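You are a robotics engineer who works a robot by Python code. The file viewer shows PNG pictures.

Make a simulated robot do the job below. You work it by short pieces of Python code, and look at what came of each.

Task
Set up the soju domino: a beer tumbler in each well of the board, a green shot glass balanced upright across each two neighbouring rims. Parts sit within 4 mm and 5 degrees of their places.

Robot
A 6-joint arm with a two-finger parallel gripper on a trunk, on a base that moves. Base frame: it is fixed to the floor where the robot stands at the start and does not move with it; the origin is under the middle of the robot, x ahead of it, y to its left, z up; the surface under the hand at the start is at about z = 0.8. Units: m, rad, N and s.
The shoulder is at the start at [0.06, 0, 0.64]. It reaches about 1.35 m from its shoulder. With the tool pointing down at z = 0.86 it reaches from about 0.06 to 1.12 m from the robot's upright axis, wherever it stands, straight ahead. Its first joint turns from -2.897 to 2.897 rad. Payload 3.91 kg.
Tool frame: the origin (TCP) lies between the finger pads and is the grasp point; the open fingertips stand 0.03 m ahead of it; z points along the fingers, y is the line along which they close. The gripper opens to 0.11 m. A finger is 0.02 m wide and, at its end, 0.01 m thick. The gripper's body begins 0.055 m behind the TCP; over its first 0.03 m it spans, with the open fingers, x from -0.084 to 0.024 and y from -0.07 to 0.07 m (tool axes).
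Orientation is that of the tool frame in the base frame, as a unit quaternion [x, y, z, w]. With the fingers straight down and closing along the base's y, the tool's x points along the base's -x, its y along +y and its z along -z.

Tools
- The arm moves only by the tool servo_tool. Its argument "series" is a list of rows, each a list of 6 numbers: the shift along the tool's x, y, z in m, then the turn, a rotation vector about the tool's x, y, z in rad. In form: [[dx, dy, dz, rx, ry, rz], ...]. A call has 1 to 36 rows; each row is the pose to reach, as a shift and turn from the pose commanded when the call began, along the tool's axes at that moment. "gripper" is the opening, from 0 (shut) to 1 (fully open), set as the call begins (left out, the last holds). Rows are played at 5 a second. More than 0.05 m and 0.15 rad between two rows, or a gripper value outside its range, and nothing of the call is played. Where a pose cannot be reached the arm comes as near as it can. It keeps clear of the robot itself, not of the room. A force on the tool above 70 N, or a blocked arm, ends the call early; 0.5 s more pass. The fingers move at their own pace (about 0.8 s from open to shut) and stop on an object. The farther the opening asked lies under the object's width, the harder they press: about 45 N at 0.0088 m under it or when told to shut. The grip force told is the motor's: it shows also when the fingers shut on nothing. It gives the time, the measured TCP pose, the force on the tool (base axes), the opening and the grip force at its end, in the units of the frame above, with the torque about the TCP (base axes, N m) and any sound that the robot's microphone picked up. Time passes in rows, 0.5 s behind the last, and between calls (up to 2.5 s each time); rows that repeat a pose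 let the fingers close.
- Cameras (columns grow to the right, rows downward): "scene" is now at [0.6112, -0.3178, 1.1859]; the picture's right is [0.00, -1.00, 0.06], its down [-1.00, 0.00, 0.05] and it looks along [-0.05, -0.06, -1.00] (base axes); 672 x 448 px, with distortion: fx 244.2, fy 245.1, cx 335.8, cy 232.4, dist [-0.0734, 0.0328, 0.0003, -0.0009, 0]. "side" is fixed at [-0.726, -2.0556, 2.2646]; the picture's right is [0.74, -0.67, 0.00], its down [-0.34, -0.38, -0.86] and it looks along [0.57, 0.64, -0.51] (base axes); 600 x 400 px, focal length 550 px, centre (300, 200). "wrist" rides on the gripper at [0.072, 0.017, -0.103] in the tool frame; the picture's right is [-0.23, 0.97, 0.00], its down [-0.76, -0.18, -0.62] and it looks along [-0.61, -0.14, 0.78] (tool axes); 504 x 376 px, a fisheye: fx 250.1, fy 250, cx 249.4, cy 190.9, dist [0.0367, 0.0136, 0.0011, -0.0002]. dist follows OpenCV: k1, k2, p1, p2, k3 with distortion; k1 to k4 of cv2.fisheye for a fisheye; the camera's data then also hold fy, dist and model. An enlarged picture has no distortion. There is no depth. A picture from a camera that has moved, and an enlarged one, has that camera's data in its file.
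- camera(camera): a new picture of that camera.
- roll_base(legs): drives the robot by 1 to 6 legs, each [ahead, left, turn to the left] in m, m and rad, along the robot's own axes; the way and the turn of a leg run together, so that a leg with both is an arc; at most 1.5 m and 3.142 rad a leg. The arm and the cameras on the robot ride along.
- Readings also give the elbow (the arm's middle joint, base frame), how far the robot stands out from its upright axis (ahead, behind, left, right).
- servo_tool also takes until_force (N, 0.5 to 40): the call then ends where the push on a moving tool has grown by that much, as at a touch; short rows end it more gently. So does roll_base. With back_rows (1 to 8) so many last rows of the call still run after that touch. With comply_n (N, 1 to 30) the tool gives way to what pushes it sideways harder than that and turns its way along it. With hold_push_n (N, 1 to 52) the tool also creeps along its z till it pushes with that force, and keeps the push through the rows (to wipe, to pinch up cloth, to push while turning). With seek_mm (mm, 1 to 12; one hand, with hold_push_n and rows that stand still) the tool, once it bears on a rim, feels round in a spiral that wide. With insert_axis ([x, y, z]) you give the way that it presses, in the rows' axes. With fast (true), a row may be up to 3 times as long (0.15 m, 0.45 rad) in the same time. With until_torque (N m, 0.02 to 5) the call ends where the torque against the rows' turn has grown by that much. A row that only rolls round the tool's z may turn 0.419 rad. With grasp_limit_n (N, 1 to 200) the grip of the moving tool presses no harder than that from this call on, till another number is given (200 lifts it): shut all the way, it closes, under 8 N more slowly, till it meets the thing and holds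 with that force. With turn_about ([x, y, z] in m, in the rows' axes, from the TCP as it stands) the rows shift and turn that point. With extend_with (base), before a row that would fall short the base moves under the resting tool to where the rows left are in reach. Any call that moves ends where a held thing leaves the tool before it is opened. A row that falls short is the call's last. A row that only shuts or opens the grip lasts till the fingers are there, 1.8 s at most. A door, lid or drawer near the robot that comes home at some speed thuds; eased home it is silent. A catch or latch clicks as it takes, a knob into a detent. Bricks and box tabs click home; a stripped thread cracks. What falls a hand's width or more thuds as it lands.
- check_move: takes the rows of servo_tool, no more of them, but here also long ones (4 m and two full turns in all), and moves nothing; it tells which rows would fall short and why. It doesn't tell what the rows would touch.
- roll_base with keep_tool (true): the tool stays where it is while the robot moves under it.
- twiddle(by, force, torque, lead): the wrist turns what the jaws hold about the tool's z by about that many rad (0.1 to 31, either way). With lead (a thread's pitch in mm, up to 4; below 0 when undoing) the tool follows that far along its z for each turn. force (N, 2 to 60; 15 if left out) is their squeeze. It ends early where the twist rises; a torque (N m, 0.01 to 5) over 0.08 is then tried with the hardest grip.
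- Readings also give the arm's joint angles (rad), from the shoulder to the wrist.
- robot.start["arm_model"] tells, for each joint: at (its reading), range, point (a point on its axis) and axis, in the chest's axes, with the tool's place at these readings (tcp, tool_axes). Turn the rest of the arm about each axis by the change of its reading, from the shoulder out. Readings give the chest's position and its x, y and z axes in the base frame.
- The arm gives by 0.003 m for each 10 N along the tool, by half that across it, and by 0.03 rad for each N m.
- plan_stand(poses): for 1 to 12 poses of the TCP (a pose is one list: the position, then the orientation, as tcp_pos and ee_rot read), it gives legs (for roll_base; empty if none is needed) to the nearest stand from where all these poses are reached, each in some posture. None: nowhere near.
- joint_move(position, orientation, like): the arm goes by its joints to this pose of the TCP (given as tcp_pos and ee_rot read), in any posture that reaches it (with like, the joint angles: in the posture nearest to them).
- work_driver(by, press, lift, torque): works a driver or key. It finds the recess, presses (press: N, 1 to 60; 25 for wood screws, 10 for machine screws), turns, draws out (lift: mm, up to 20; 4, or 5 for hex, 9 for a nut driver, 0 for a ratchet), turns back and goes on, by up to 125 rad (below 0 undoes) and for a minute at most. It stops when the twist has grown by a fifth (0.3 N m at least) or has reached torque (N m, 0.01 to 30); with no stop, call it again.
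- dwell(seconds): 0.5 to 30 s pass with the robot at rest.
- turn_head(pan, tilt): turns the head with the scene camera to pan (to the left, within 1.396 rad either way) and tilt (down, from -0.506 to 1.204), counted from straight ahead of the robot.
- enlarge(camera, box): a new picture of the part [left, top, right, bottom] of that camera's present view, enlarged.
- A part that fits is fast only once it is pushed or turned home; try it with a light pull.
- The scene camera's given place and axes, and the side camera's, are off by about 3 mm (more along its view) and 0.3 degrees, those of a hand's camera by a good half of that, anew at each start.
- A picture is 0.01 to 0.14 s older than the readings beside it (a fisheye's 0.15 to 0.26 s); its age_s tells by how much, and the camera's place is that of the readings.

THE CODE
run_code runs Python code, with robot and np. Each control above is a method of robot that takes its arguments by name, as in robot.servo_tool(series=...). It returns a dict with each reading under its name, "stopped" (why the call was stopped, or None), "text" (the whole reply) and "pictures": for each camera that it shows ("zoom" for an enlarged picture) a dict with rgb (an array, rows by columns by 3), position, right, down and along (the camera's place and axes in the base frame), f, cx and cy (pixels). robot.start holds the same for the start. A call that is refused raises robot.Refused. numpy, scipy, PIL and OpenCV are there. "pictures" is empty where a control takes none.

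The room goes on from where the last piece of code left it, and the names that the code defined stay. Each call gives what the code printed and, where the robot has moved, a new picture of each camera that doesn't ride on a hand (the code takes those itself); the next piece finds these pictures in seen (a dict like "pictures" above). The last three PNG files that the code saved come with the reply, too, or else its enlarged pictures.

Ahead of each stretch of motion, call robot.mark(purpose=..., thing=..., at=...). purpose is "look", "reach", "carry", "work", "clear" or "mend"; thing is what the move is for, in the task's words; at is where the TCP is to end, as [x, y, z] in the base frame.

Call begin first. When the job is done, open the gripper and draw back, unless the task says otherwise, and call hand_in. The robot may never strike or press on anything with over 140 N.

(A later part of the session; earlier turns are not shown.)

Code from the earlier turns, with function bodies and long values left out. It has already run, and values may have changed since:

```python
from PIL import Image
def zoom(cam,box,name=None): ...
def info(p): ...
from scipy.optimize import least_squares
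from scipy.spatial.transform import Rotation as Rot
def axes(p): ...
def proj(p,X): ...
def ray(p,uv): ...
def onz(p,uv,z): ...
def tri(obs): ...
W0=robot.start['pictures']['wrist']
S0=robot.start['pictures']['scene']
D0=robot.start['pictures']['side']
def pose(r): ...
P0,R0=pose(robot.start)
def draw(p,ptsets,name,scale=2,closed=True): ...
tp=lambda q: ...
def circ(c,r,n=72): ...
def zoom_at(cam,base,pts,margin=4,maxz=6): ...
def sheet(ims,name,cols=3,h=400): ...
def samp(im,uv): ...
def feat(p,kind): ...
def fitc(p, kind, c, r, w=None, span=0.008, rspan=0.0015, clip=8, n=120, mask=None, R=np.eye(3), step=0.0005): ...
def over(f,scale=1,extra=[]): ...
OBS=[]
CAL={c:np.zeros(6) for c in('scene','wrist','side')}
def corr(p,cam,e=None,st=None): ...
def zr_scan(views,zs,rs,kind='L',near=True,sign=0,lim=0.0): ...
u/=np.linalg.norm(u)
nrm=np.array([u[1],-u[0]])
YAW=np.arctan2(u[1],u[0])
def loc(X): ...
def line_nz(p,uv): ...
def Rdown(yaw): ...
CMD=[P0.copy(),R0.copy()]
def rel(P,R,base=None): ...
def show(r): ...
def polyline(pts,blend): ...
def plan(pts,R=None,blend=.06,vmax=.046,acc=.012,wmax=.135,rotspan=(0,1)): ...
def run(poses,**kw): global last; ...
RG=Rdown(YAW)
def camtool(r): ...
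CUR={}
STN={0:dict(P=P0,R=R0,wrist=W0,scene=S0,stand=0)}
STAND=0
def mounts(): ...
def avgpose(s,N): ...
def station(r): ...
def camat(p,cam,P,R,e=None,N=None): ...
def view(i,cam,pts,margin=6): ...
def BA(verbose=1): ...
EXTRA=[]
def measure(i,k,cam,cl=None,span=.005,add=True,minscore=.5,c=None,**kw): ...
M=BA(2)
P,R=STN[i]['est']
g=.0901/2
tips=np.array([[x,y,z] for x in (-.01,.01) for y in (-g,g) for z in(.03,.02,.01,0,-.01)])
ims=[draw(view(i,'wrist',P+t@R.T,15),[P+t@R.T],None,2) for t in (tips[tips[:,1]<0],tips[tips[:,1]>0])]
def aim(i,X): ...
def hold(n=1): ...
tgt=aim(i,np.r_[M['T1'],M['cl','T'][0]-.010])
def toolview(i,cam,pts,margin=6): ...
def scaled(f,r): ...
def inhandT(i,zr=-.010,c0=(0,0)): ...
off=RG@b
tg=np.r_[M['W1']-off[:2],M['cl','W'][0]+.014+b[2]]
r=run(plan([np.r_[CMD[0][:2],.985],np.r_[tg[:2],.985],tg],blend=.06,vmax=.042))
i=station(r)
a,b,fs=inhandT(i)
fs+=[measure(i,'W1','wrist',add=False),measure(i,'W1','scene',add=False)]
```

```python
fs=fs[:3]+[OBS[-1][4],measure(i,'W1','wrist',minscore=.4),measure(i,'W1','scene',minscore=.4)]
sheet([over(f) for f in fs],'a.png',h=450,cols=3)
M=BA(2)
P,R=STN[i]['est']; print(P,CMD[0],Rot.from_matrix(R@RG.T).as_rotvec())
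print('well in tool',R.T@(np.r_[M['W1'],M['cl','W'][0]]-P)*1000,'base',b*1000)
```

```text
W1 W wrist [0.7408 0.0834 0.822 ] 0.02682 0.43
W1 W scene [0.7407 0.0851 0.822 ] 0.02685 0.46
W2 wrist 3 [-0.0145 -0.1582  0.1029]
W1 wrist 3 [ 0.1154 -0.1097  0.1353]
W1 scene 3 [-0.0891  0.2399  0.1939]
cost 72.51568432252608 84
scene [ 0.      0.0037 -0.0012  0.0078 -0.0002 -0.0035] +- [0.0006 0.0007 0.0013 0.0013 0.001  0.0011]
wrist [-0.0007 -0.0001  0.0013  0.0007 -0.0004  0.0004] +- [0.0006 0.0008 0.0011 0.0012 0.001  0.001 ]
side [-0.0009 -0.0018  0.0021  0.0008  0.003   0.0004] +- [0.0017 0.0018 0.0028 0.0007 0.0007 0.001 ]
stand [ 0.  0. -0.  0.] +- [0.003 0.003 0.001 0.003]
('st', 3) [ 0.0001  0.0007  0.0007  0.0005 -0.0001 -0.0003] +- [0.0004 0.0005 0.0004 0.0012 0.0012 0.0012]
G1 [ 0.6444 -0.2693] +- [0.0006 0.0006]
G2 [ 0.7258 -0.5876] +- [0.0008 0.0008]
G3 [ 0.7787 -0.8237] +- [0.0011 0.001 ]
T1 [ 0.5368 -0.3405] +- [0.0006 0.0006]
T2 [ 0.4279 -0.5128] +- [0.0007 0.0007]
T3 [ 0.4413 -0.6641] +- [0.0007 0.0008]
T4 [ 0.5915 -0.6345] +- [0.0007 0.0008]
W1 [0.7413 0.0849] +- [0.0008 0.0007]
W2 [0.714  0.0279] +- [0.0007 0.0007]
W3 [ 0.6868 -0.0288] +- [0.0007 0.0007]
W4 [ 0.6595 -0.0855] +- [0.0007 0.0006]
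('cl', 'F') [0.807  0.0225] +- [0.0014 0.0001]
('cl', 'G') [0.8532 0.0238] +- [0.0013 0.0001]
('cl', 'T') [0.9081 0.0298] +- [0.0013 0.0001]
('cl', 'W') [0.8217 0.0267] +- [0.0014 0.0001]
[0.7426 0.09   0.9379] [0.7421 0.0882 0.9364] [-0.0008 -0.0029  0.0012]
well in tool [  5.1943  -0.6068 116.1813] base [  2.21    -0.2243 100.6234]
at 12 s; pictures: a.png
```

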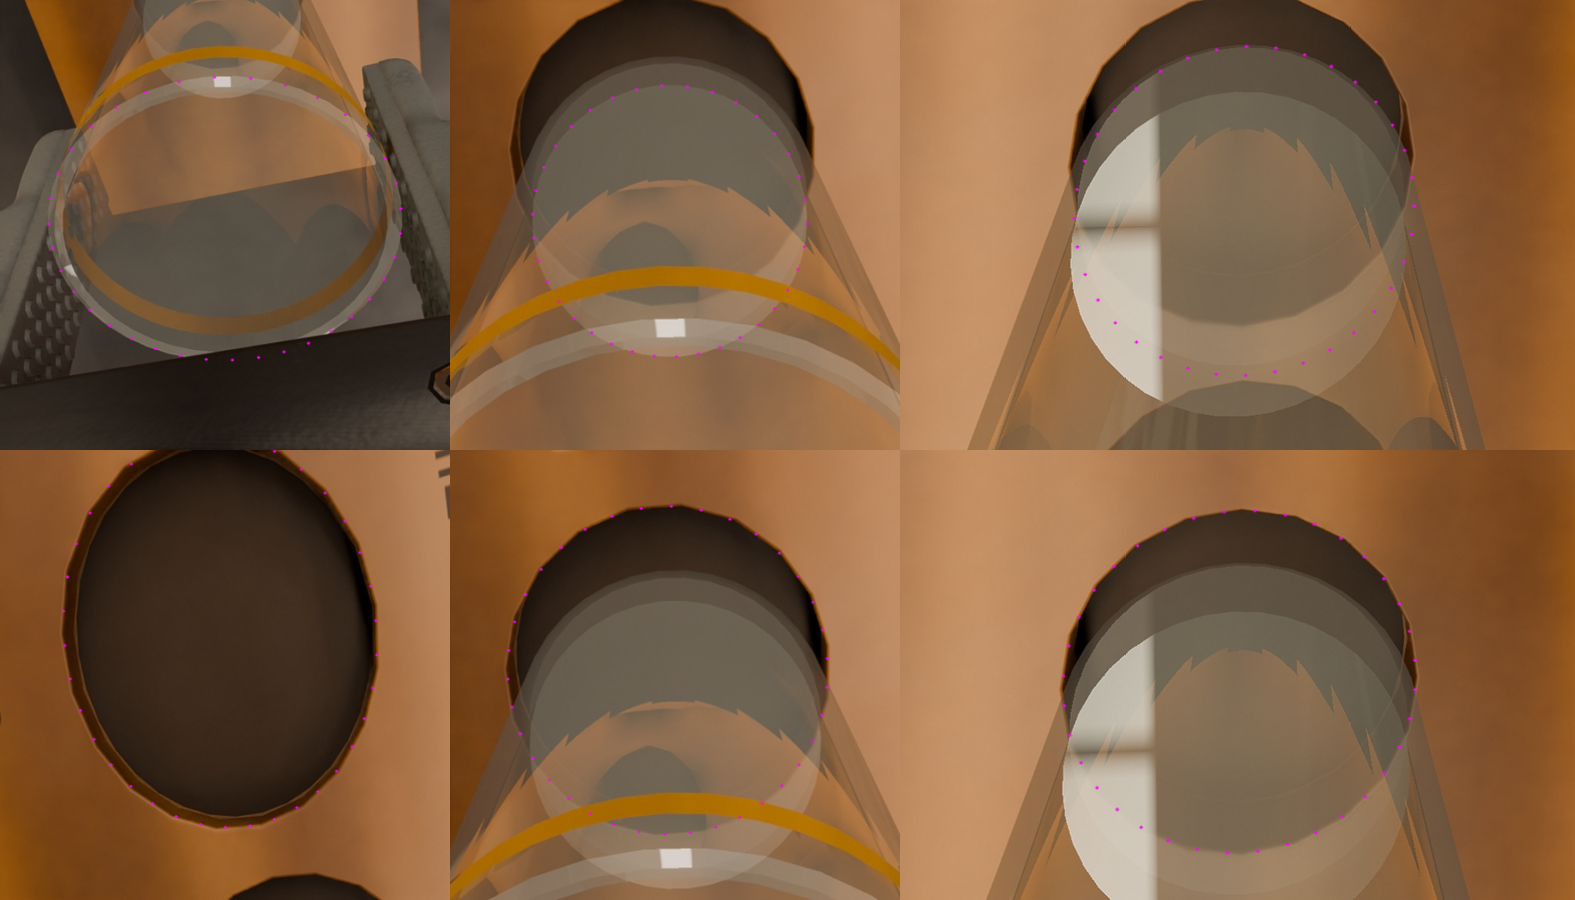

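```python
d=np.r_[M['W1'],M['cl','W'][0]+.003]-(P+R@b); print(d)
c=CMD[0].copy()
r=run([(c+d*[.7,.7,.45],RG),(c+d*[1,1,.85],RG),(c+d,RG)])
i=station(r)
def wellfit(i,k,nxt=None):
    fs=[measure(i,k,'wrist',minscore=.25),measure(i,k,'scene',minscore=.25)]
    if nxt: fs.append(measure(i,nxt,'wrist',minscore=.4,mask=lambda U:U[:,:2]@u>-.6))
    return fs
a,b,fs=inhandT(i,c0=b[:2])
fs+=wellfit(i,'W1','W2')
sheet([over(f) for f in fs],'a.png',h=450,cols=3)
M=BA(0)
P,R=STN[i]['est']; print(P,CMD[0],Rot.from_matrix(R@RG.T).as_rotvec())
print('well in tool',R.T@(np.r_[M['W1'],M['cl','W'][0]]-P)*1000,'base',b*1000)
for j in STN:
    if 'cmd' in STN[j]: print(j,(STN[j]['est'][0]-STN[j]['cmd'][0])*1000)
```

```text
[-0.0009 -0.0029 -0.0126]
{'stopped': None, 'time': 13.3, 'tcp_pos': [0.742, 0.0872, 0.9236], 'ee_rot': [-0.533, 0.846, -0.002, -0.001], 'wrist_force': [-0.5, 0.4, -2.0], 'torque': [0.03, 0.0, 0.02], 'finger_gap': 0.0593, 'grip_force': 13.1}
['joint angles: [-0.129, 0.159, 0.0, 1.653, -0.002, 1.325, -0.997]', "joints allow a turn about the tool's z of: [4.014, -1.92]"]
read-cmd mm [ 0.7702  1.8431 -0.2642] rot mrad [-4.4512 -0.4368  1.4832]
rim [ 1.8098  0.3808 -9.0826] 0.76 floor [ 1.735  -0.0978 91.9156] [ 1.7071 -0.1043 91.9929] 0.58 scene floor [ 0.9474 -0.454  91.0755] 0.022400012500342553 0.75 base [  1.6984  -0.1455 100.5929]
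W1 W wrist [0.7405 0.0853 0.8217] 0.02661 0.39
W1 W scene [0.7412 0.0853 0.8217] 0.02682 0.46
W2 W wrist [0.7134 0.0286 0.8217] 0.02665 0.62
cost 85.87631598720125 93
[0.7414 0.0866 0.9239] [0.7412 0.0854 0.9239] [-0.003  -0.0009  0.0021]
well in tool [  1.3783  -0.1691 102.3749] base [  1.6984  -0.1455 100.5929]
1 [-1.2467 -0.5513 -0.1329]
2 [-0.9641  1.0708  1.5389]
3 [0.489  1.9489 1.3188]
4 [0.1549 1.2806 0.0743]
at 13 s; pictures: scene, side, a.png
```

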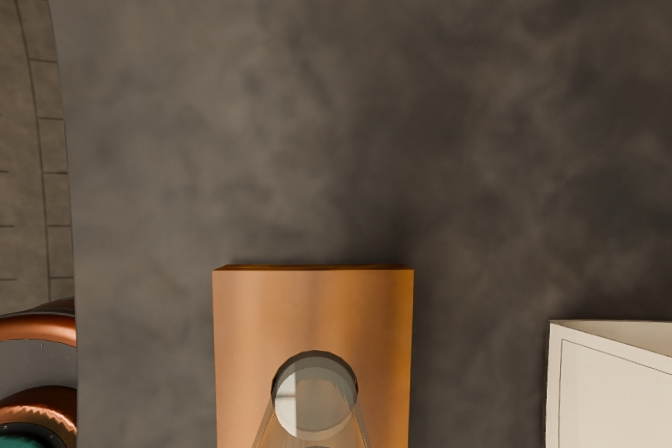

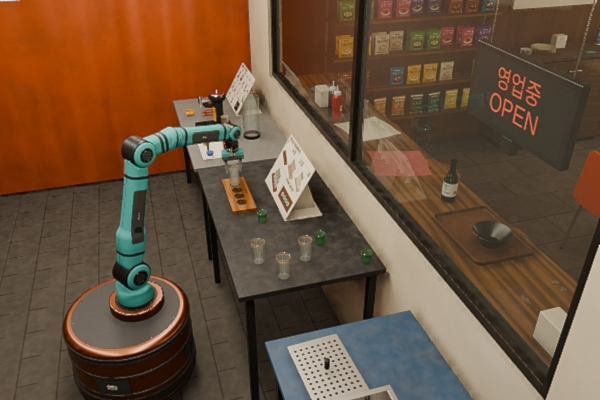

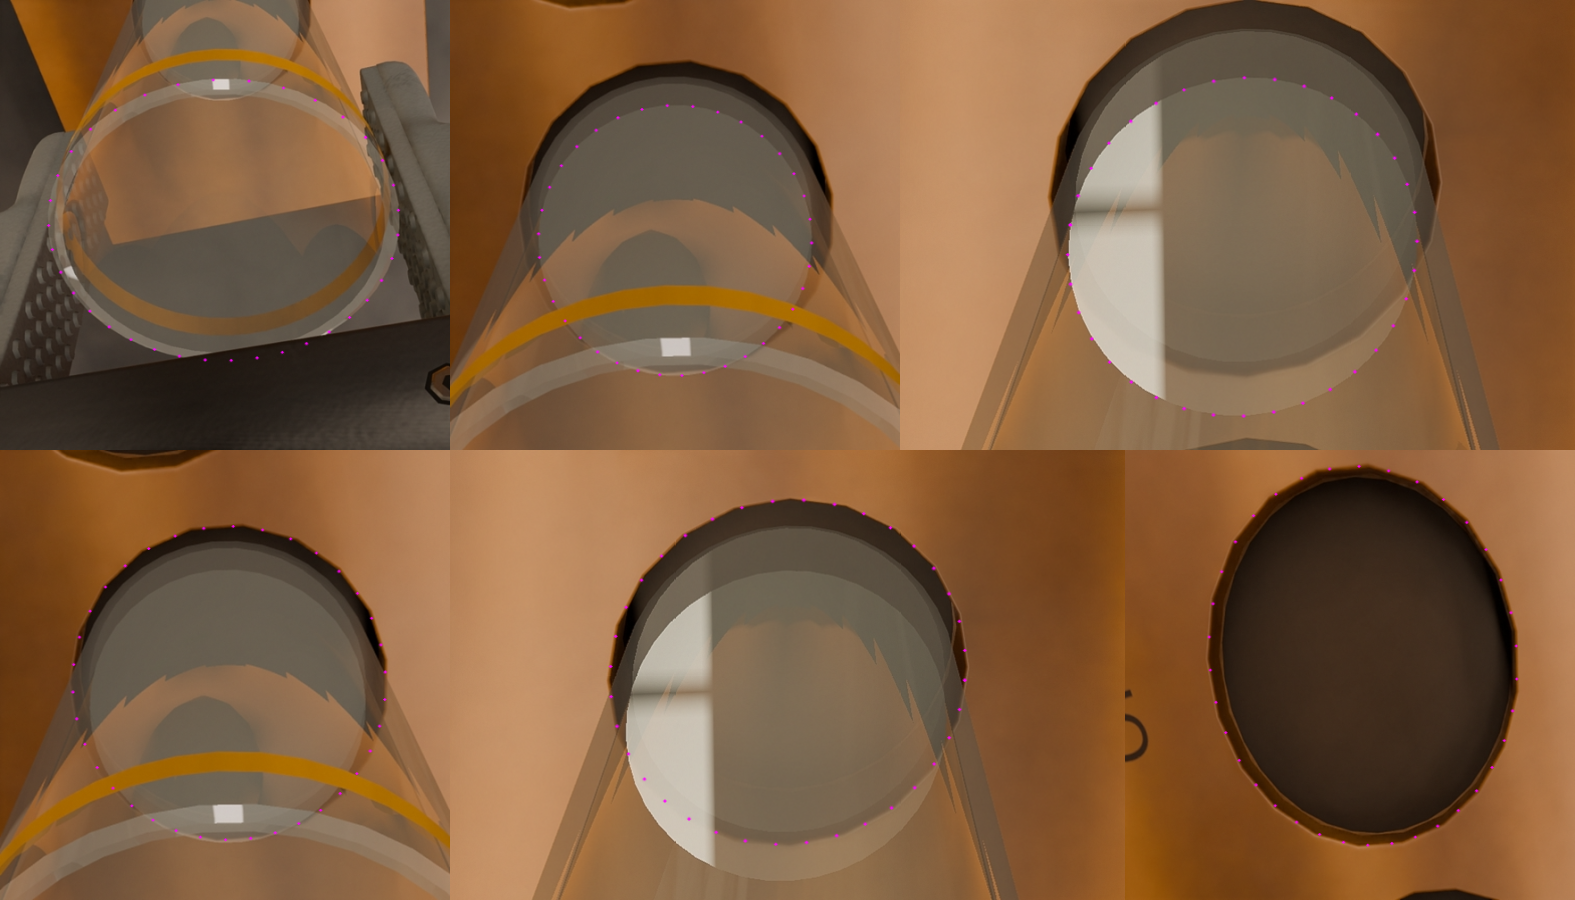

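```python
c=CMD[0].copy()
r=run([(c-[0,0,z/1000],RG) for z in(2,4.5,7,9,10.2,11.2,12,12.8,13.6,14.4)],until_force=3)
print(r['text'])
i=station(r)
a,b,fs=inhandT(i,c0=b[:2])
fs+=wellfit(i,'W1','W2')
sheet([over(f) for f in fs],'a.png',h=450,cols=3)
M=BA(0)
P,R=STN[i]['est']; print(P,CMD[0],Rot.from_matrix(R@RG.T).as_rotvec())
print('well in tool',R.T@(np.r_[M['W1'],M['cl','W'][0]]-P)*1000,'base',b*1000,P+R@b)
```

```text
{'stopped': "stopped in row 9: the force on the tool changed by as much as was asked; the commanded pose now lies on the row's line, as far along as the tool got", 'time': 15.5, 'tcp_pos': [0.7397, 0.0868, 0.9139], 'ee_rot': [-0.533, 0.846, -0.001, 0.0], 'wrist_force': [-0.1, 0.3, -1.5], 'torque': [0.01, 0.0, 0.0], 'finger_gap': 0.0593, 'grip_force': 12.7}
['joint angles: [-0.127, 0.161, 0.0, 1.67, -0.002, 1.306, -0.997]', "joints allow a turn about the tool's z of: [4.014, -1.92]", "stopped in row 9: the force on the tool changed by as much as was asked; the commanded pose now lies on the row's line, as far along as the tool got"]
read-cmd mm [-1.5298  1.4431  4.4358] rot mrad [-1.6931 -1.065   1.4832]
time: 15.5
tcp_pos: [0.7397, 0.0868, 0.9139]
ee_rot: [-0.533, 0.846, -0.001, 0.0]
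wrist_force: [-0.1, 0.3, -1.5]
torque: [0.01, 0.0, 0.0]
finger_gap: 0.0593
grip_force: 12.7
joint angles: [-0.127, 0.161, 0.0, 1.67, -0.002, 1.306, -0.997]
elbow: [0.1981, 0.0196, 1.2187]
joints allow a turn about the tool's z of: [4.014, -1.92]
robot x, y, heading: [-0.0017, 0.0007, -0.001]
stands out: [0.83, 0.305, 0.305, 0.305]
chest position: [0.0644, -0.0008, 0.6385]
chest axes: [[1.0, 0.0, -0.0039], [0.0, 1.0, -0.0004], [0.0039, 0.0004, 1.0]]
head pan, tilt: [-0.058, 0.047]
stopped in row 9: the force on the tool changed by as much as was asked; the commanded pose now lies on the row's line, as far along as the tool got
rim [ 1.8776  0.2541 -9.1262] 0.77 floor [ 1.6381 -0.307  92.2227] [ 1.7166 -0.2889 92.0055] 0.64 scene floor [ 0.8031 -0.4765 91.1316] 0.022431835380555987 0.76 base [  1.7029  -0.3351 100.6055]
W1 W wrist [0.7406 0.0859 0.8216] 0.02692 0.4
W1 W scene [0.7406 0.0849 0.8216] 0.02703 0.45
W2 W wrist [0.7132 0.0286 0.8216] 0.02693 0.58
cost 96.29465918075014 102
[0.7406 0.0864 0.9135] [0.7412 0.0854 0.9095] [-0.0023 -0.0016  0.0019]
well in tool [ 0.9023 -0.5461 91.6757] base [  1.7029  -0.3351 100.6055] [0.7403 0.0845 0.8129]
at 16 s; pictures: scene, side, a.png
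```

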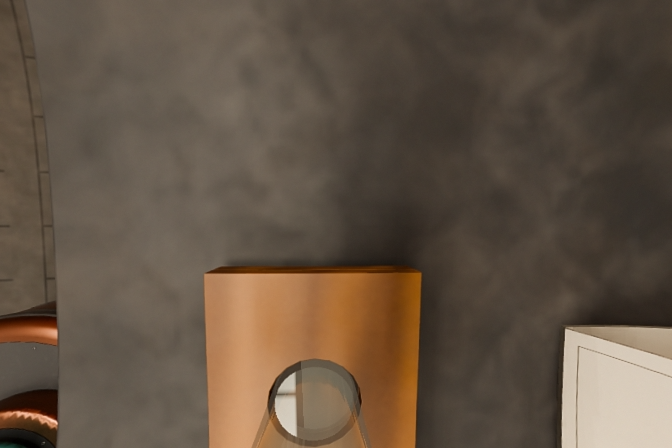

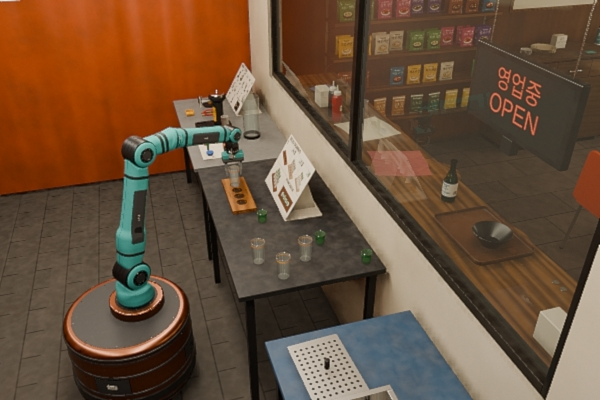

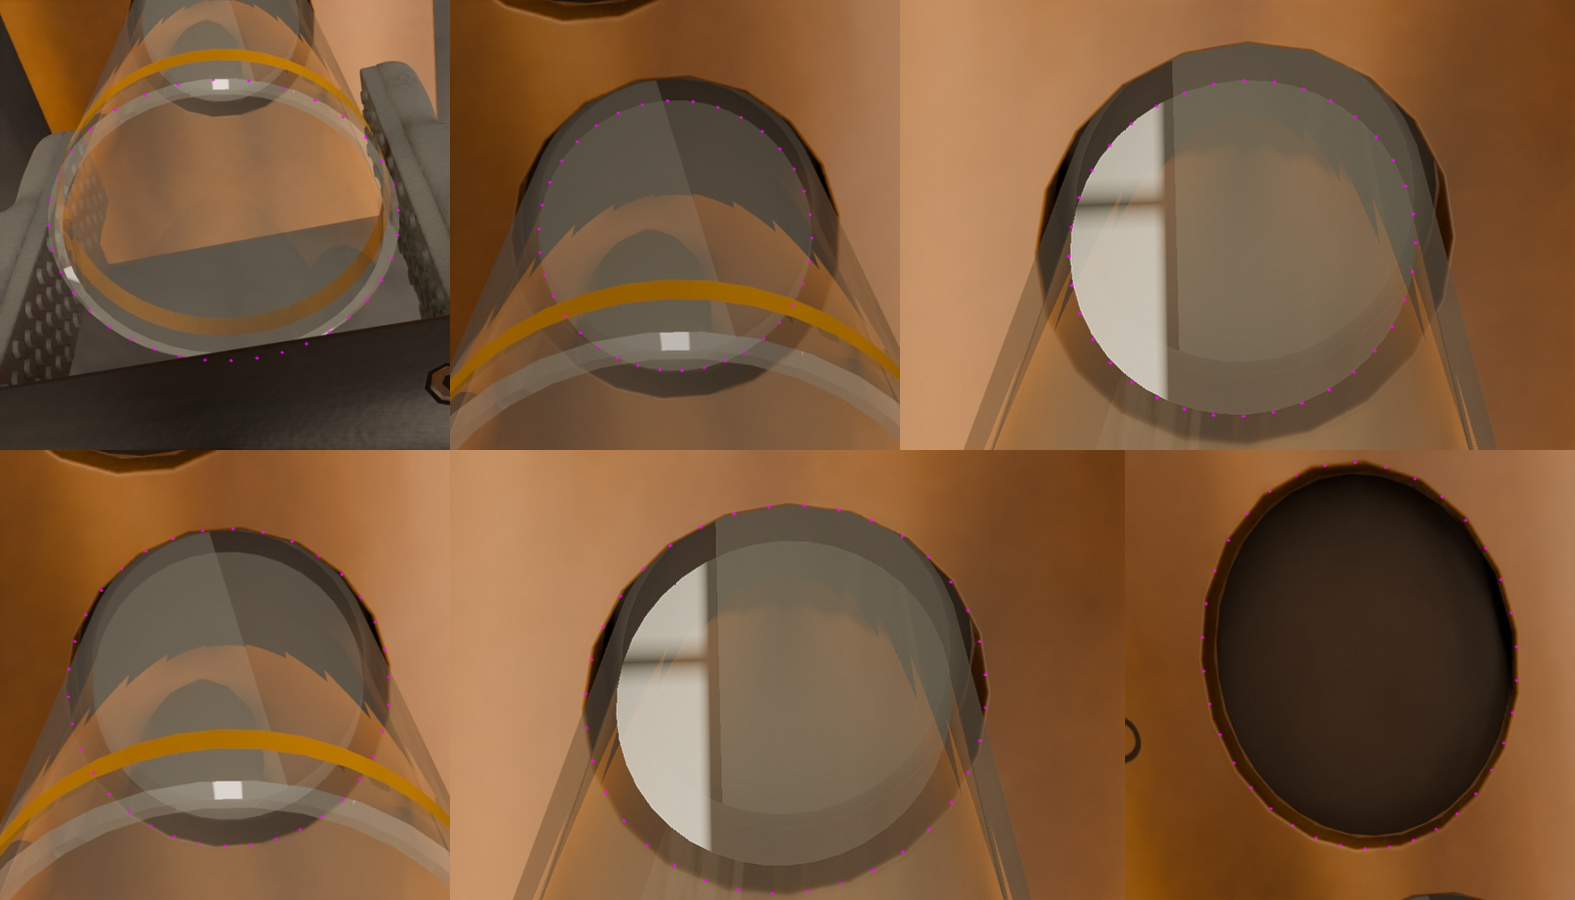

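```python
CMD[0][2]=P[2]
robot.mark(purpose='clear',thing='beer tumbler',at=[float(CMD[0][0]),float(CMD[0][1]),.98])
r=run(hold(),gripper=.82)
r=run(plan([np.r_[CMD[0][:2],.98]]))
i=station(r)
M['cl','P']=np.array([.9225,M['cl','T'][1]]); M['P1']=M['W1'].copy()
fs=[measure(i,'P1','wrist')]+wellfit(i,'W1','W2')
sheet([over(f) for f in fs],'a.png',h=400,cols=4)
M=BA(0); print((M['P1']-M['W1'])*1000,M['cl','P'],(STN[i]['est'][0]-CMD[0])*1000)
```

```text
{'stopped': None, 'time': 16.1, 'tcp_pos': [0.7393, 0.0867, 0.9137], 'ee_rot': [-0.533, 0.846, -0.001, -0.001], 'wrist_force': [0.1, 0.2, -1.0], 'torque': [-0.03, 0.01, 0.0], 'finger_gap': 0.0903, 'grip_force': 0.0}
['mean force: [-0.04, 0.26, -0.23]', 'joint angles: [-0.127, 0.161, 0.0, 1.67, -0.003, 1.306, -0.997]', "joints allow a turn about the tool's z of: [4.014, -1.92]"]
read-cmd mm [-1.9298  1.3431  0.1529] rot mrad [-2.7581  0.6282  1.4832]
{'stopped': None, 'time': 17.5, 'tcp_pos': [0.7403, 0.0871, 0.9803], 'ee_rot': [-0.533, 0.846, -0.001, -0.001], 'wrist_force': [0.4, 0.0, -0.5], 'torque': [0.01, 0.0, 0.03], 'finger_gap': 0.0903, 'grip_force': 0.1}
['joint angles: [-0.127, 0.147, 0.0, 1.566, -0.002, 1.426, -0.998]', "joints allow a turn about the tool's z of: [4.014, -1.92]"]
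read-cmd mm [-0.9298  1.7431  0.3   ] rot mrad [-2.7581  0.6282  1.4832]
P1 P wrist [0.7422 0.086  0.9225] 0.03051 0.73
W1 W wrist [0.7421 0.0862 0.8219] 0.02722 0.47
W1 W scene [0.741  0.0853 0.8219] 0.02687 0.49
W2 W wrist [0.7145 0.0283 0.8219] 0.02721 0.65
code14:57: RuntimeWarning: invalid value encountered in sqrt
  x=o.x; sd=np.sqrt(np.diag(np.linalg.inv(o.jac.T@o.jac)))
cost 132.31102407516252 110
[24.5109 29.1249] [0.8407 0.0459] [-1.3413  0.7711 -1.2482]
at 17 s; pictures: scene, side, a.png
```

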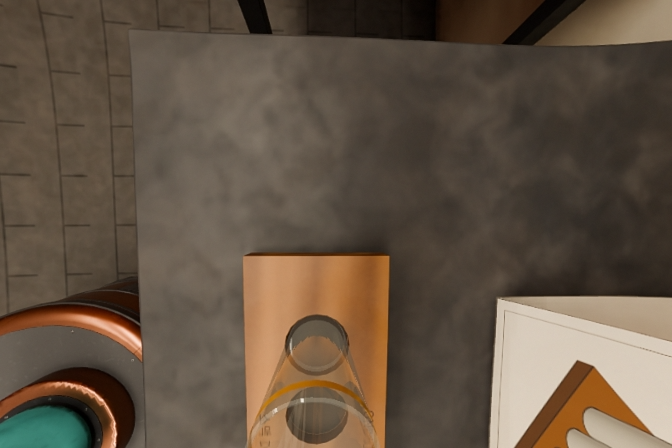

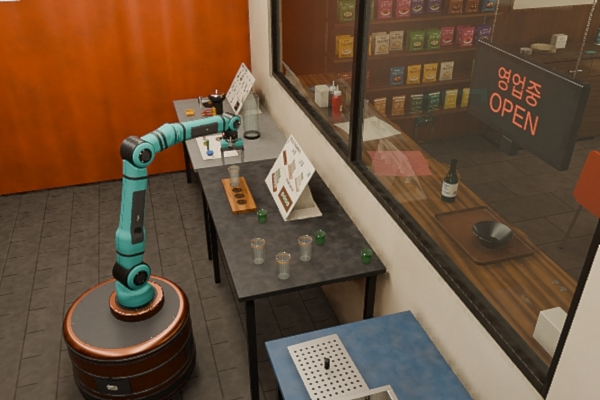

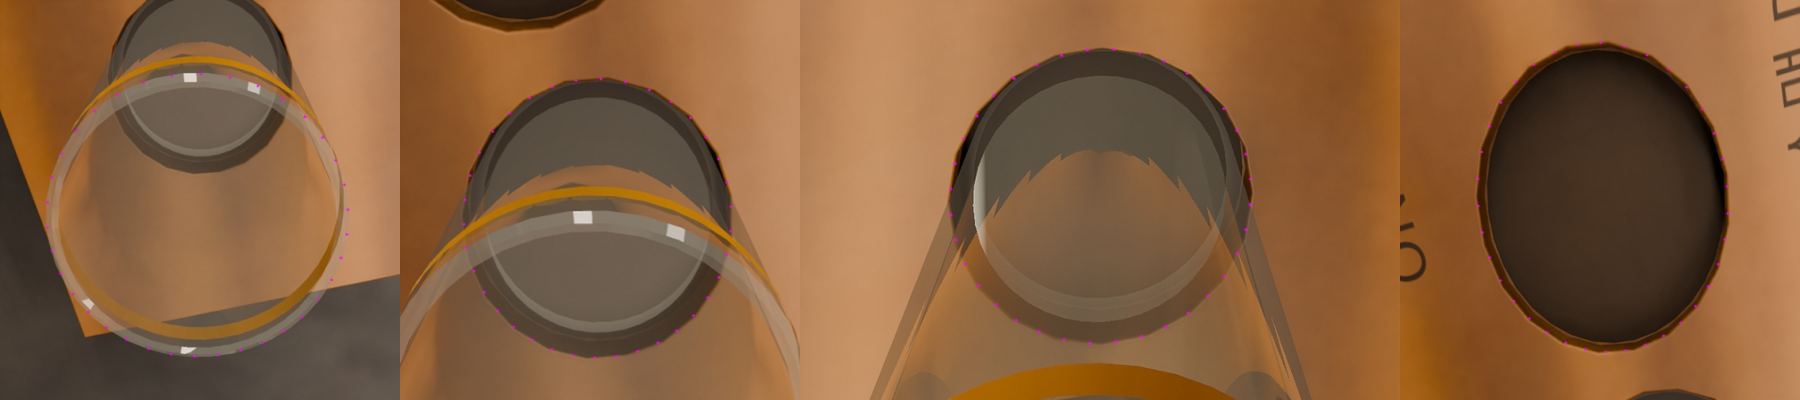

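```python
OBS[:]=[o for o in OBS if o[1]!='P']; M=BA(0)
robot.mark(purpose='reach',thing='beer tumbler',at=[*map(float,M['T2']),.898])
r=robot.roll_base(legs=[[-0.043,-0.226,0]]); print(r['text'])
STAND=1
if r['stopped'] is None:
    i=station(r); P,R=STN[i]['est']
    dy=r['robot x, y, heading'][2]-(-0.001)
    CMD[0]=P.copy(); CMD[1]=Rot.from_euler('z',dy).as_matrix()@RG; STN[i]['cmd']=(CMD[0].copy(),CMD[1].copy())
    print(P,loc(P),Rot.from_matrix(R@RG.T).as_rotvec(),dy)
    r=run(plan([np.r_[M['T2'],.98],np.r_[M['T2'],.958]],RG,blend=.1))
    i=station(r)
    Image.fromarray(CUR['wrist']['rgb']).resize((1008,752),Image.LANCZOS).save('w.png')
    fs=[measure(i,'T2','wrist',span=.008),measure(i,'T2','wrist','F',span=.008),measure(i,'T2','scene','F',span=.008)]
    sheet([over(f) for f in fs],'a.png')
    M=BA(2)
    P,R=STN[i]['est']; print(P,CMD[0],R.T@(np.r_[M['T2'],M['cl','T'][0]]-P),Rot.from_matrix(R@RG.T).as_rotvec())
```

```text
cost 132.3110240746248 111
time: 19.5
tcp_pos: [0.6981, -0.1429, 0.98]
ee_rot: [-0.533, 0.846, -0.001, -0.001]
wrist_force: [-0.1, 0.1, 0.3]
torque: [-0.02, 0.01, -0.05]
finger_gap: 0.0903
grip_force: 0.1
joint angles: [-0.129, 0.147, 0.0, 1.564, -0.002, 1.426, -0.997]
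elbow: [0.1462, -0.2169, 1.2201]
robot x, y, heading: [-0.0399, -0.2302, 0.006]
stands out: [0.829, 0.305, 0.305, 0.305]
chest position: [0.0192, -0.2299, 0.6402]
chest axes: [[1.0, 0.0003, -0.0037], [-0.0003, 1.0, -0.0003], [0.0037, 0.0003, 1.0]]
head pan, tilt: [-0.058, 0.047]
[ 0.6973 -0.1438  0.9801] [[-0.1323  0.0582  0.9801]] [-0.0031  0.0001  0.0019] 0.007
{'stopped': None, 'time': 23.6, 'tcp_pos': [0.4246, -0.5133, 0.9584], 'ee_rot': [-0.53, 0.848, -0.001, -0.001], 'wrist_force': [0.4, -1.0, 0.1], 'torque': [0.02, 0.01, 0.0], 'finger_gap': 0.0903, 'grip_force': 0.1}
['joint angles: [0.607, -0.166, 0.0, 1.943, 0.0, 1.361, -1.724]', "joints allow a turn about the tool's z of: [4.712, -1.222]"]
read-cmd mm [-3.2565 -0.6505  0.4   ] rot mrad [-2.7578  0.6281 -5.7255]
T2 T wrist [ 0.4272 -0.512   0.9085] 0.02981 0.75
T2 F wrist [ 0.4271 -0.512   0.8074] 0.0225 0.75
T2 F scene [ 0.4279 -0.5124  0.8074] 0.02252 0.81
T2 wrist 8 [-0.0534  0.0524  0.0085]
T2 wrist 8 [-0.2897  0.1263 -0.0324]
T2 scene 8 [ 0.4339 -0.1819 -0.0043]
cost 151.46511907340673 120
scene [-0.0003  0.0038 -0.0015  0.0076 -0.0003 -0.0037] +- [0.0006 0.0007 0.0013 0.0013 0.0009 0.0012]
wrist [-0.0008 -0.0002  0.0012  0.0008 -0.      0.0008] +- [0.0006 0.0008 0.0011 0.0011 0.001  0.001 ]
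side [-0.0002 -0.0018  0.0023  0.001   0.0022 -0.0003] +- [0.0018 0.0017 0.0027 0.0007 0.0009 0.0012]
stand [-0.001  -0.     -0.      0.0009] +- [0.0009 0.0011 0.0005 0.0014]
('st', 8) [-0.     -0.0001 -0.      0.0005  0.0006  0.    ] +- [0.0005 0.0005 0.0005 0.0011 0.0011 0.0012]
G1 [ 0.6433 -0.2685] +- [0.001 0.001]
G2 [ 0.7251 -0.5865] +- [0.0009 0.001 ]
G3 [ 0.7783 -0.8226] +- [0.0011 0.0011]
T1 [ 0.5358 -0.3398] +- [0.0009 0.0009]
T2 [ 0.4272 -0.5122] +- [0.0008 0.0008]
T3 [ 0.4407 -0.6634] +- [0.0008 0.0008]
T4 [ 0.5908 -0.6336] +- [0.0008 0.0009]
W1 [0.7398 0.0859] +- [0.0013 0.0011]
W2 [0.7126 0.0288] +- [0.0012 0.0011]
W3 [ 0.6854 -0.0279] +- [0.0012 0.0011]
W4 [ 0.6583 -0.0847] +- [0.0011 0.001 ]
('cl', 'F') [0.8075 0.0225] +- [0.0014 0.0001]
('cl', 'G') [0.8537 0.0238] +- [0.0014 0.0001]
('cl', 'T') [0.9086 0.0298] +- [0.0013 0.0001]
('cl', 'W') [0.8223 0.0268] +- [0.0014 0.    ]
[ 0.425  -0.513   0.9587] [ 0.4279 -0.5126  0.958 ] [-0.0018 -0.0016  0.0501] [-0.0016  0.001  -0.0055]
at 24 s; pictures: scene, side, w.png, a.png
```

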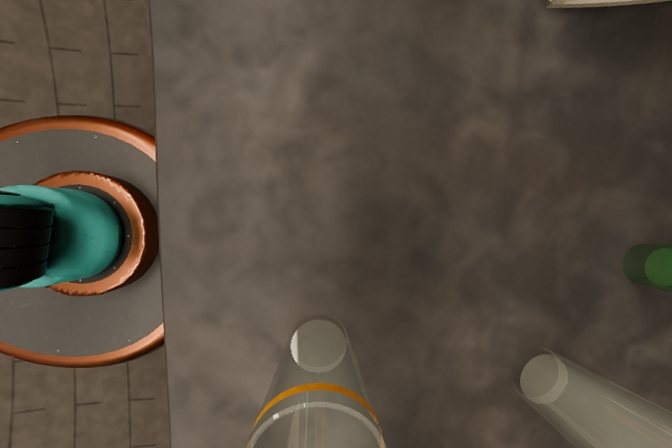

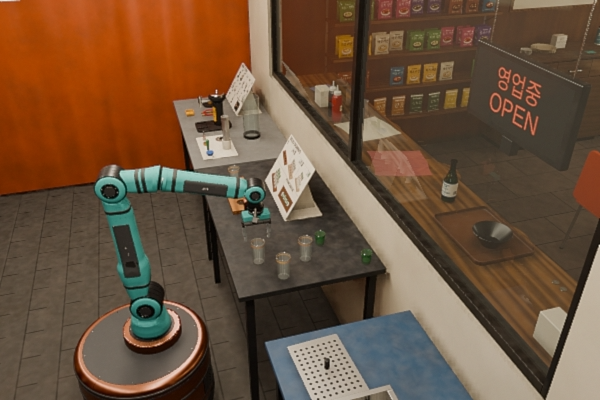

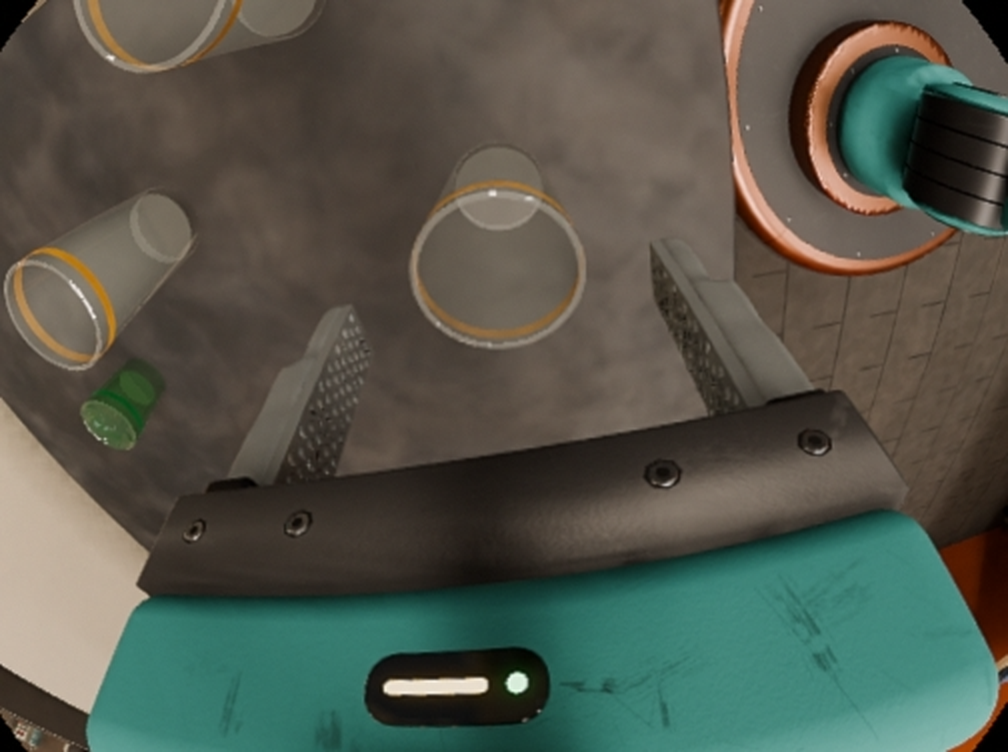

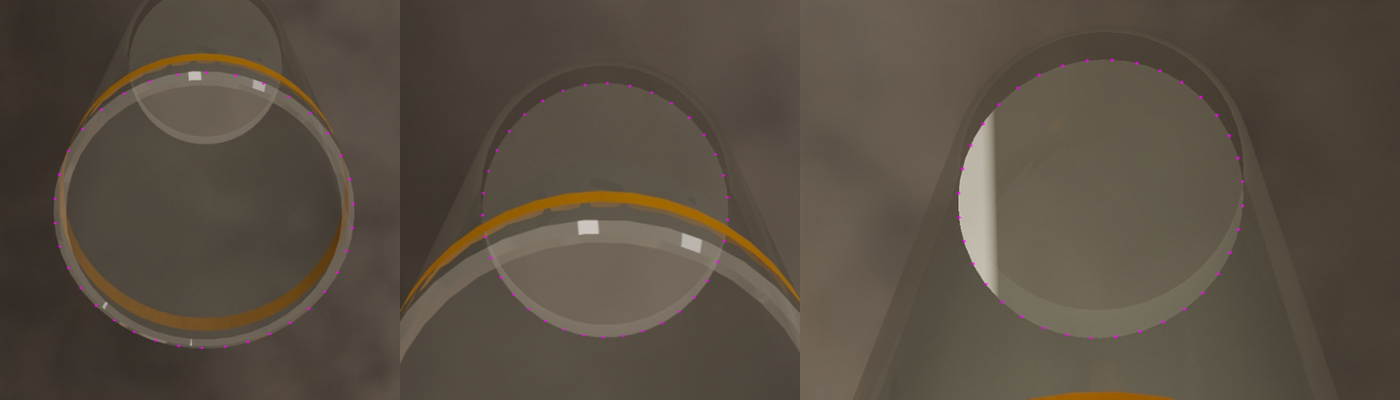

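```python
CMD[0]=P.copy(); CMD[1]=Rdown(YAW-.0055)
def grasp(k,cl,lim):
    tgt=np.r_[M[k],M['cl',cl][0]-.010]-RG@[0,.0004,0]+(CMD[0]-STN[max(STN)]['est'][0])*.7
    r=run(plan([tgt],RG,acc=.009))
    assert r['stopped'] is None
    r=run(hold(),gripper=0,grasp_limit_n=lim)
    return station(r)
i=grasp('T2','T',16)
a,b,fs=inhandT(i); sheet([over(f) for f in fs],'a.png',h=400)
print((STN[i]['est'][0]-CMD[0])*1000)
```

```text
{'stopped': None, 'time': 24.9, 'tcp_pos': [0.4296, -0.5135, 0.8958], 'ee_rot': [-0.534, 0.845, 0.0, -0.001], 'wrist_force': [-0.2, 0.1, -0.2], 'torque': [0.01, 0.01, -0.03], 'finger_gap': 0.0903, 'grip_force': 0.1}
['joint angles: [0.599, -0.138, 0.0, 2.033, -0.002, 1.244, -1.724]', "joints allow a turn about the tool's z of: [4.712, -1.222]"]
read-cmd mm [ 2.0531 -1.1699 -2.7864] rot mrad [-1.0653  1.6936  4.2426]
{'stopped': None, 'time': 27.6, 'tcp_pos': [0.4308, -0.5115, 0.8968], 'ee_rot': [-0.534, 0.845, 0.0, 0.0], 'wrist_force': [1.0, 0.6, 0.6], 'torque': [-0.02, -0.04, 0.01], 'finger_gap': 0.0591, 'grip_force': 13.5}
['mean force: [0.04, 0.13, 0.14]', 'joint angles: [0.599, -0.138, 0.0, 2.032, 0.002, 1.244, -1.726]', "joints allow a turn about the tool's z of: [4.712, -1.222]"]
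read-cmd mm [ 3.2531  0.8301 -1.7864] rot mrad [0.     0.     4.2426]
rim [  1.7763   0.0916 -11.6677] 0.56 floor [ 1.9778  2.4167 88.6063] [ 1.6626  2.3567 89.4623] 0.53 scene floor [-1.9547  1.4778 91.13  ] 0.02337137101417228 0.7 base [ 1.653   2.5493 98.0623]
[ 3.2621  0.2152 -2.4934]
at 28 s; pictures: scene, side, a.png
```

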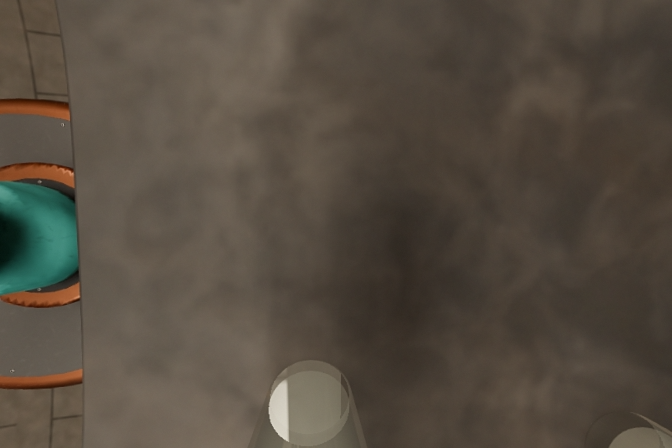

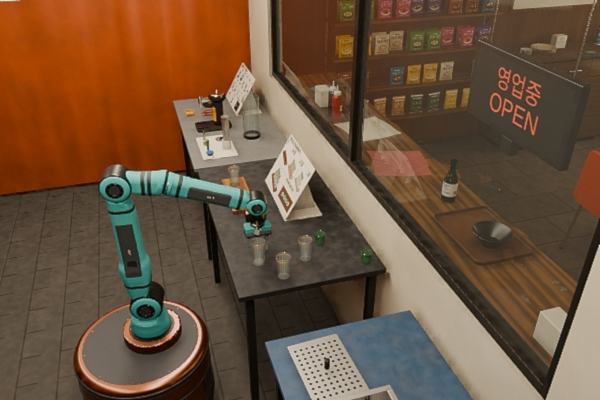

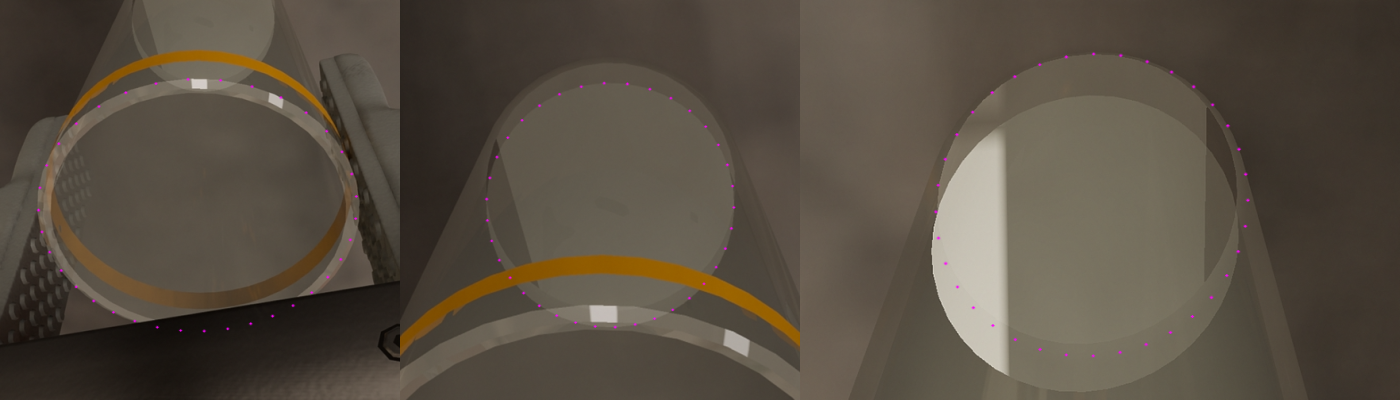

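```python
def inhandT(i,zr=-.010,c0=(0,0)):
    rT=M['cl','T'][1]; rF=M['cl','F'][1]; h=M['cl','T'][0]-M['cl','F'][0]
    p1=toolview(i,'wrist',circ((0,0,zr),.034)); p2=toolview(i,'wrist',circ((*c0,zr+h),.03)); p3=toolview(i,'scene',circ((*c0,zr+h),.03))
    a=np.array([0,0,zr]); b2=np.array([*c0,zr+h]); Q=np.eye(3)
    for it in range(2):
        f1=fitc(p1,'T',a,rT,w=.0022,span=.004,rspan=.001,mask=lambda U:(U[:,0]>-.55),R=Q)
        f2=fitc(p2,'T',b2,rF,span=.004 if it==0 else .001,rspan=.0006,R=Q)
        a=scaled(f1,rT); o=p2['position']; b2=o+(f2['c']-o)*(a[2]+h-o[2])/(f2['c'][2]-o[2])
        ax=(b2-a)/np.linalg.norm(b2-a); Q=Rot.from_rotvec(np.cross([0,0,1],ax)).as_matrix()
    f3=fitc(p3,'T',b2,rF,span=.002,rspan=.0006,R=Q)
    base=b2+ax*.0086
    print('rim',a*1000,round(f1['score'],2),'floor',b2*1000,round(f2['score'],2),'scene floor',f3['c']*1000,round(f3['r'],5),round(f3['score'],2),'base',base*1000)
    return a,base,[f1,f2,f3]
def carryT(k,nxt,via=[]):
    global i,a,b,M,P,R
    tg=np.r_[M[k]-(RG@b)[:2]-u*.003,M['cl','W'][0]+.014+b[2]]
    robot.mark(purpose='carry',thing='beer tumbler',at=[float(M[k][0]),float(M[k][1]),float(.8128+b[2])])
    r=run(plan([np.r_[CMD[0][:2],.985]]+via+[np.r_[tg[:2]-u*.012,.985],tg],RG,blend=.06,vmax=.044))
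    i=station(r)
    Image.fromarray(CUR['wrist']['rgb']).resize((756,564),Image.LANCZOS).save('w.png')
    checkT(k,nxt)
def checkT(k,nxt):
    global i,a,b,M,P,R
    a,b,fs=inhandT(i,a[2],b[:2])
    fs+=wellfit(i,k,nxt)
    sheet([over(f) for f in fs],'a.png',h=400,cols=3)
    M=BA(0)
    P,R=STN[i]['est']; print('err',(P-CMD[0])*1000,Rot.from_matrix(R@CMD[1].T).as_rotvec())
    w=np.r_[M[k],M['cl','W'][0]]
    L=lambda v:np.array([v[:2]@u,v[:2]@nrm,v[2]])*1000
    print('base-well (u,n,z)',L(P+R@b-w),'rim-well',L(P+R@a-w))
carryT('W2','W3')
```

```text
{'stopped': None, 'time': 32.9, 'tcp_pos': [0.7136, 0.0307, 0.932], 'ee_rot': [-0.534, 0.845, 0.0, 0.0], 'wrist_force': [0.9, -0.2, -0.5], 'torque': [0.0, 0.01, 0.04], 'finger_gap': 0.0591, 'grip_force': 13.8}
['joint angles: [-0.358, 0.255, 0.0, 1.511, -0.002, 1.372, -0.768]', "joints allow a turn about the tool's z of: [3.665, -2.094]"]
read-cmd mm [-0.7544  4.1703 -2.3265] rot mrad [0.     0.     4.2426]
rim [  2.1153   0.0596 -12.2666] 0.7 floor [ 2.0346  2.264  88.8634] 0.63 scene floor [ 2.2798  2.2244 88.8644] 0.02259 0.61 base [ 2.0278  2.4514 97.4613]
W2 W wrist [0.7134 0.0279 0.8223] 0.0269 0.37
W2 W scene [0.7138 0.0288 0.8223] 0.02681 0.3
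W3 W wrist [ 0.686  -0.0292  0.8223] 0.02685 0.64
cost 169.59651466998912 129
err [-0.4749  3.3258 -1.7039] [-0.0007  0.0013  0.003 ]
base-well (u,n,z) [-0.5463 -2.793  13.1914] rim-well [ -0.4931  -0.3109 122.9173]
at 33 s; pictures: scene, side, w.png, a.png
```

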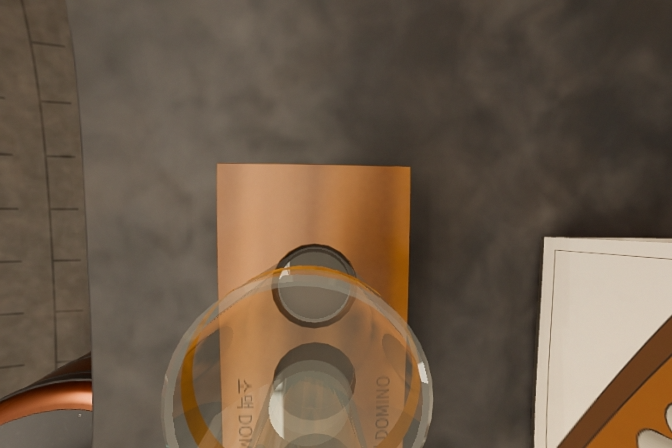

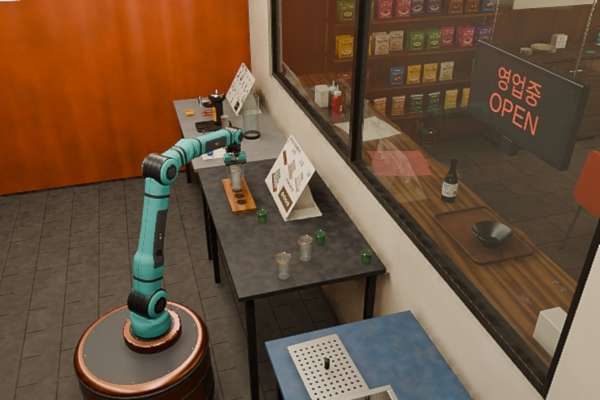

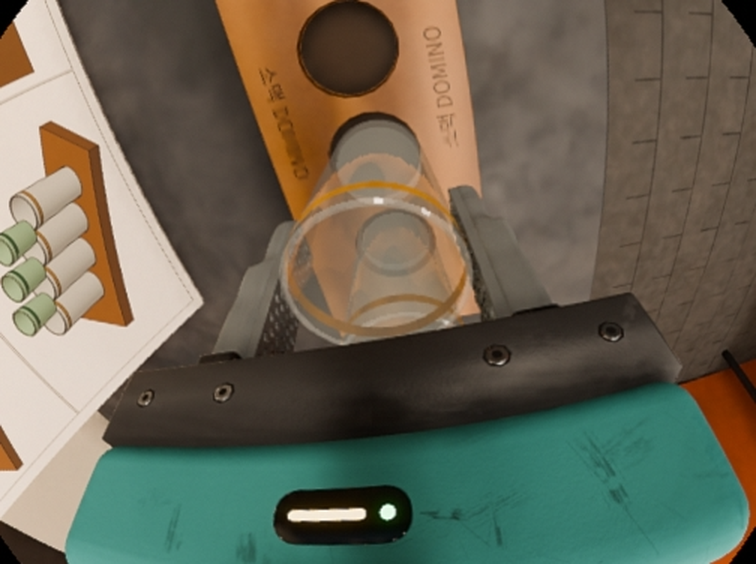

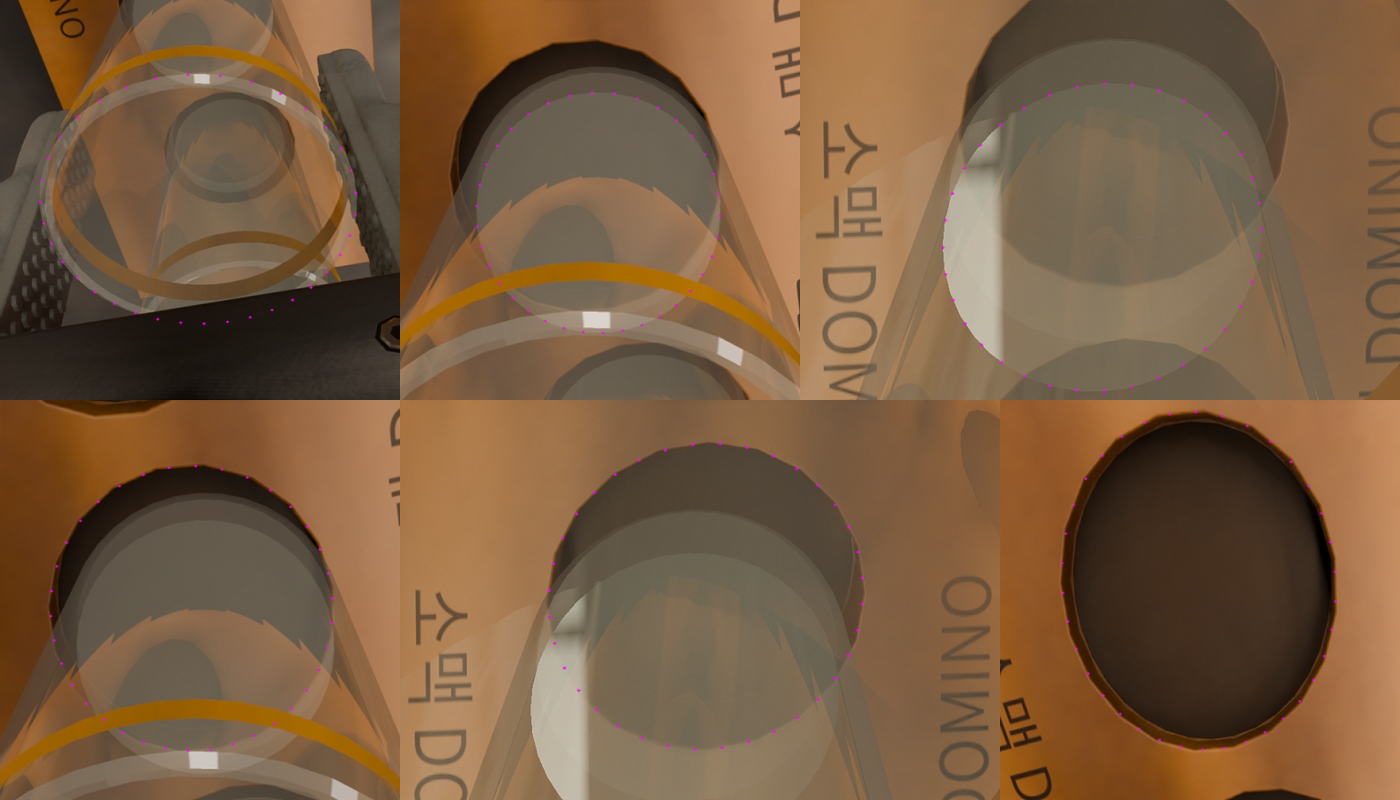

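```python
def tomouth(X):
    # bring the held thing upright with its base at X
    global i
    ax=R@(b-a); ax/=np.linalg.norm(ax); rv=np.cross(ax,[0,0,-1.])
    if np.linalg.norm(rv)<.006: rv*=0
    Q=Rot.from_rotvec(rv).as_matrix(); d=np.array(X)-(P+Q@R@b); print('shift',d*1000,'turn',rv)
    c,Rc=CMD[0].copy(),CMD[1].copy()
    r=run([(c+d*[f,f,g],Rot.from_rotvec(rv*f).as_matrix()@Rc) for f,g in((.7,.45),(1,.85),(1,1))])
    i=station(r)
tomouth(np.r_[M['W2'],M['cl','W'][0]+.003])
checkT('W2','W3')
pz=zoom('side',[200,120,290,220],'b.png')
```

```text
shift [  0.7466   0.195  -10.1582] turn [-0.0094 -0.0206 -0.    ]
{'stopped': None, 'time': 33.9, 'tcp_pos': [0.7155, 0.0287, 0.9217], 'ee_rot': [-0.534, 0.845, -0.012, 0.005], 'wrist_force': [0.3, -0.2, -1.6], 'torque': [-0.03, -0.01, 0.02], 'finger_gap': 0.0591, 'grip_force': 13.3}
['joint angles: [-0.363, 0.253, 0.0, 1.532, -0.023, 1.337, -0.757]', "joints allow a turn about the tool's z of: [3.665, -2.094]"]
read-cmd mm [ 0.3991  1.9753 -2.4684] rot mrad [-5.6838 -0.6358  4.187 ]
rim [  2.1107  -0.1293 -12.4497] 0.73 floor [ 2.015   2.0704 88.5415] 0.63 scene floor [ 2.0972  2.1764 88.5393] 0.02253 0.64 base [ 2.0068  2.2577 97.1395]
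W2 W wrist [0.714  0.0272 0.822 ] 0.02655 0.38
W2 W scene [0.7138 0.0278 0.822 ] 0.02689 0.28
W3 W wrist [ 0.687  -0.0292  0.822 ] 0.02662 0.62
cost 188.52218367743362 138
err [ 0.0259  2.6087 -2.0031] [-0.0054 -0.0006  0.0028]
base-well (u,n,z) [-0.3839  1.0505  3.0567] rim-well [ -0.0386   0.6444 112.6707]
at 34 s; pictures: scene, side, a.png, b.png
```

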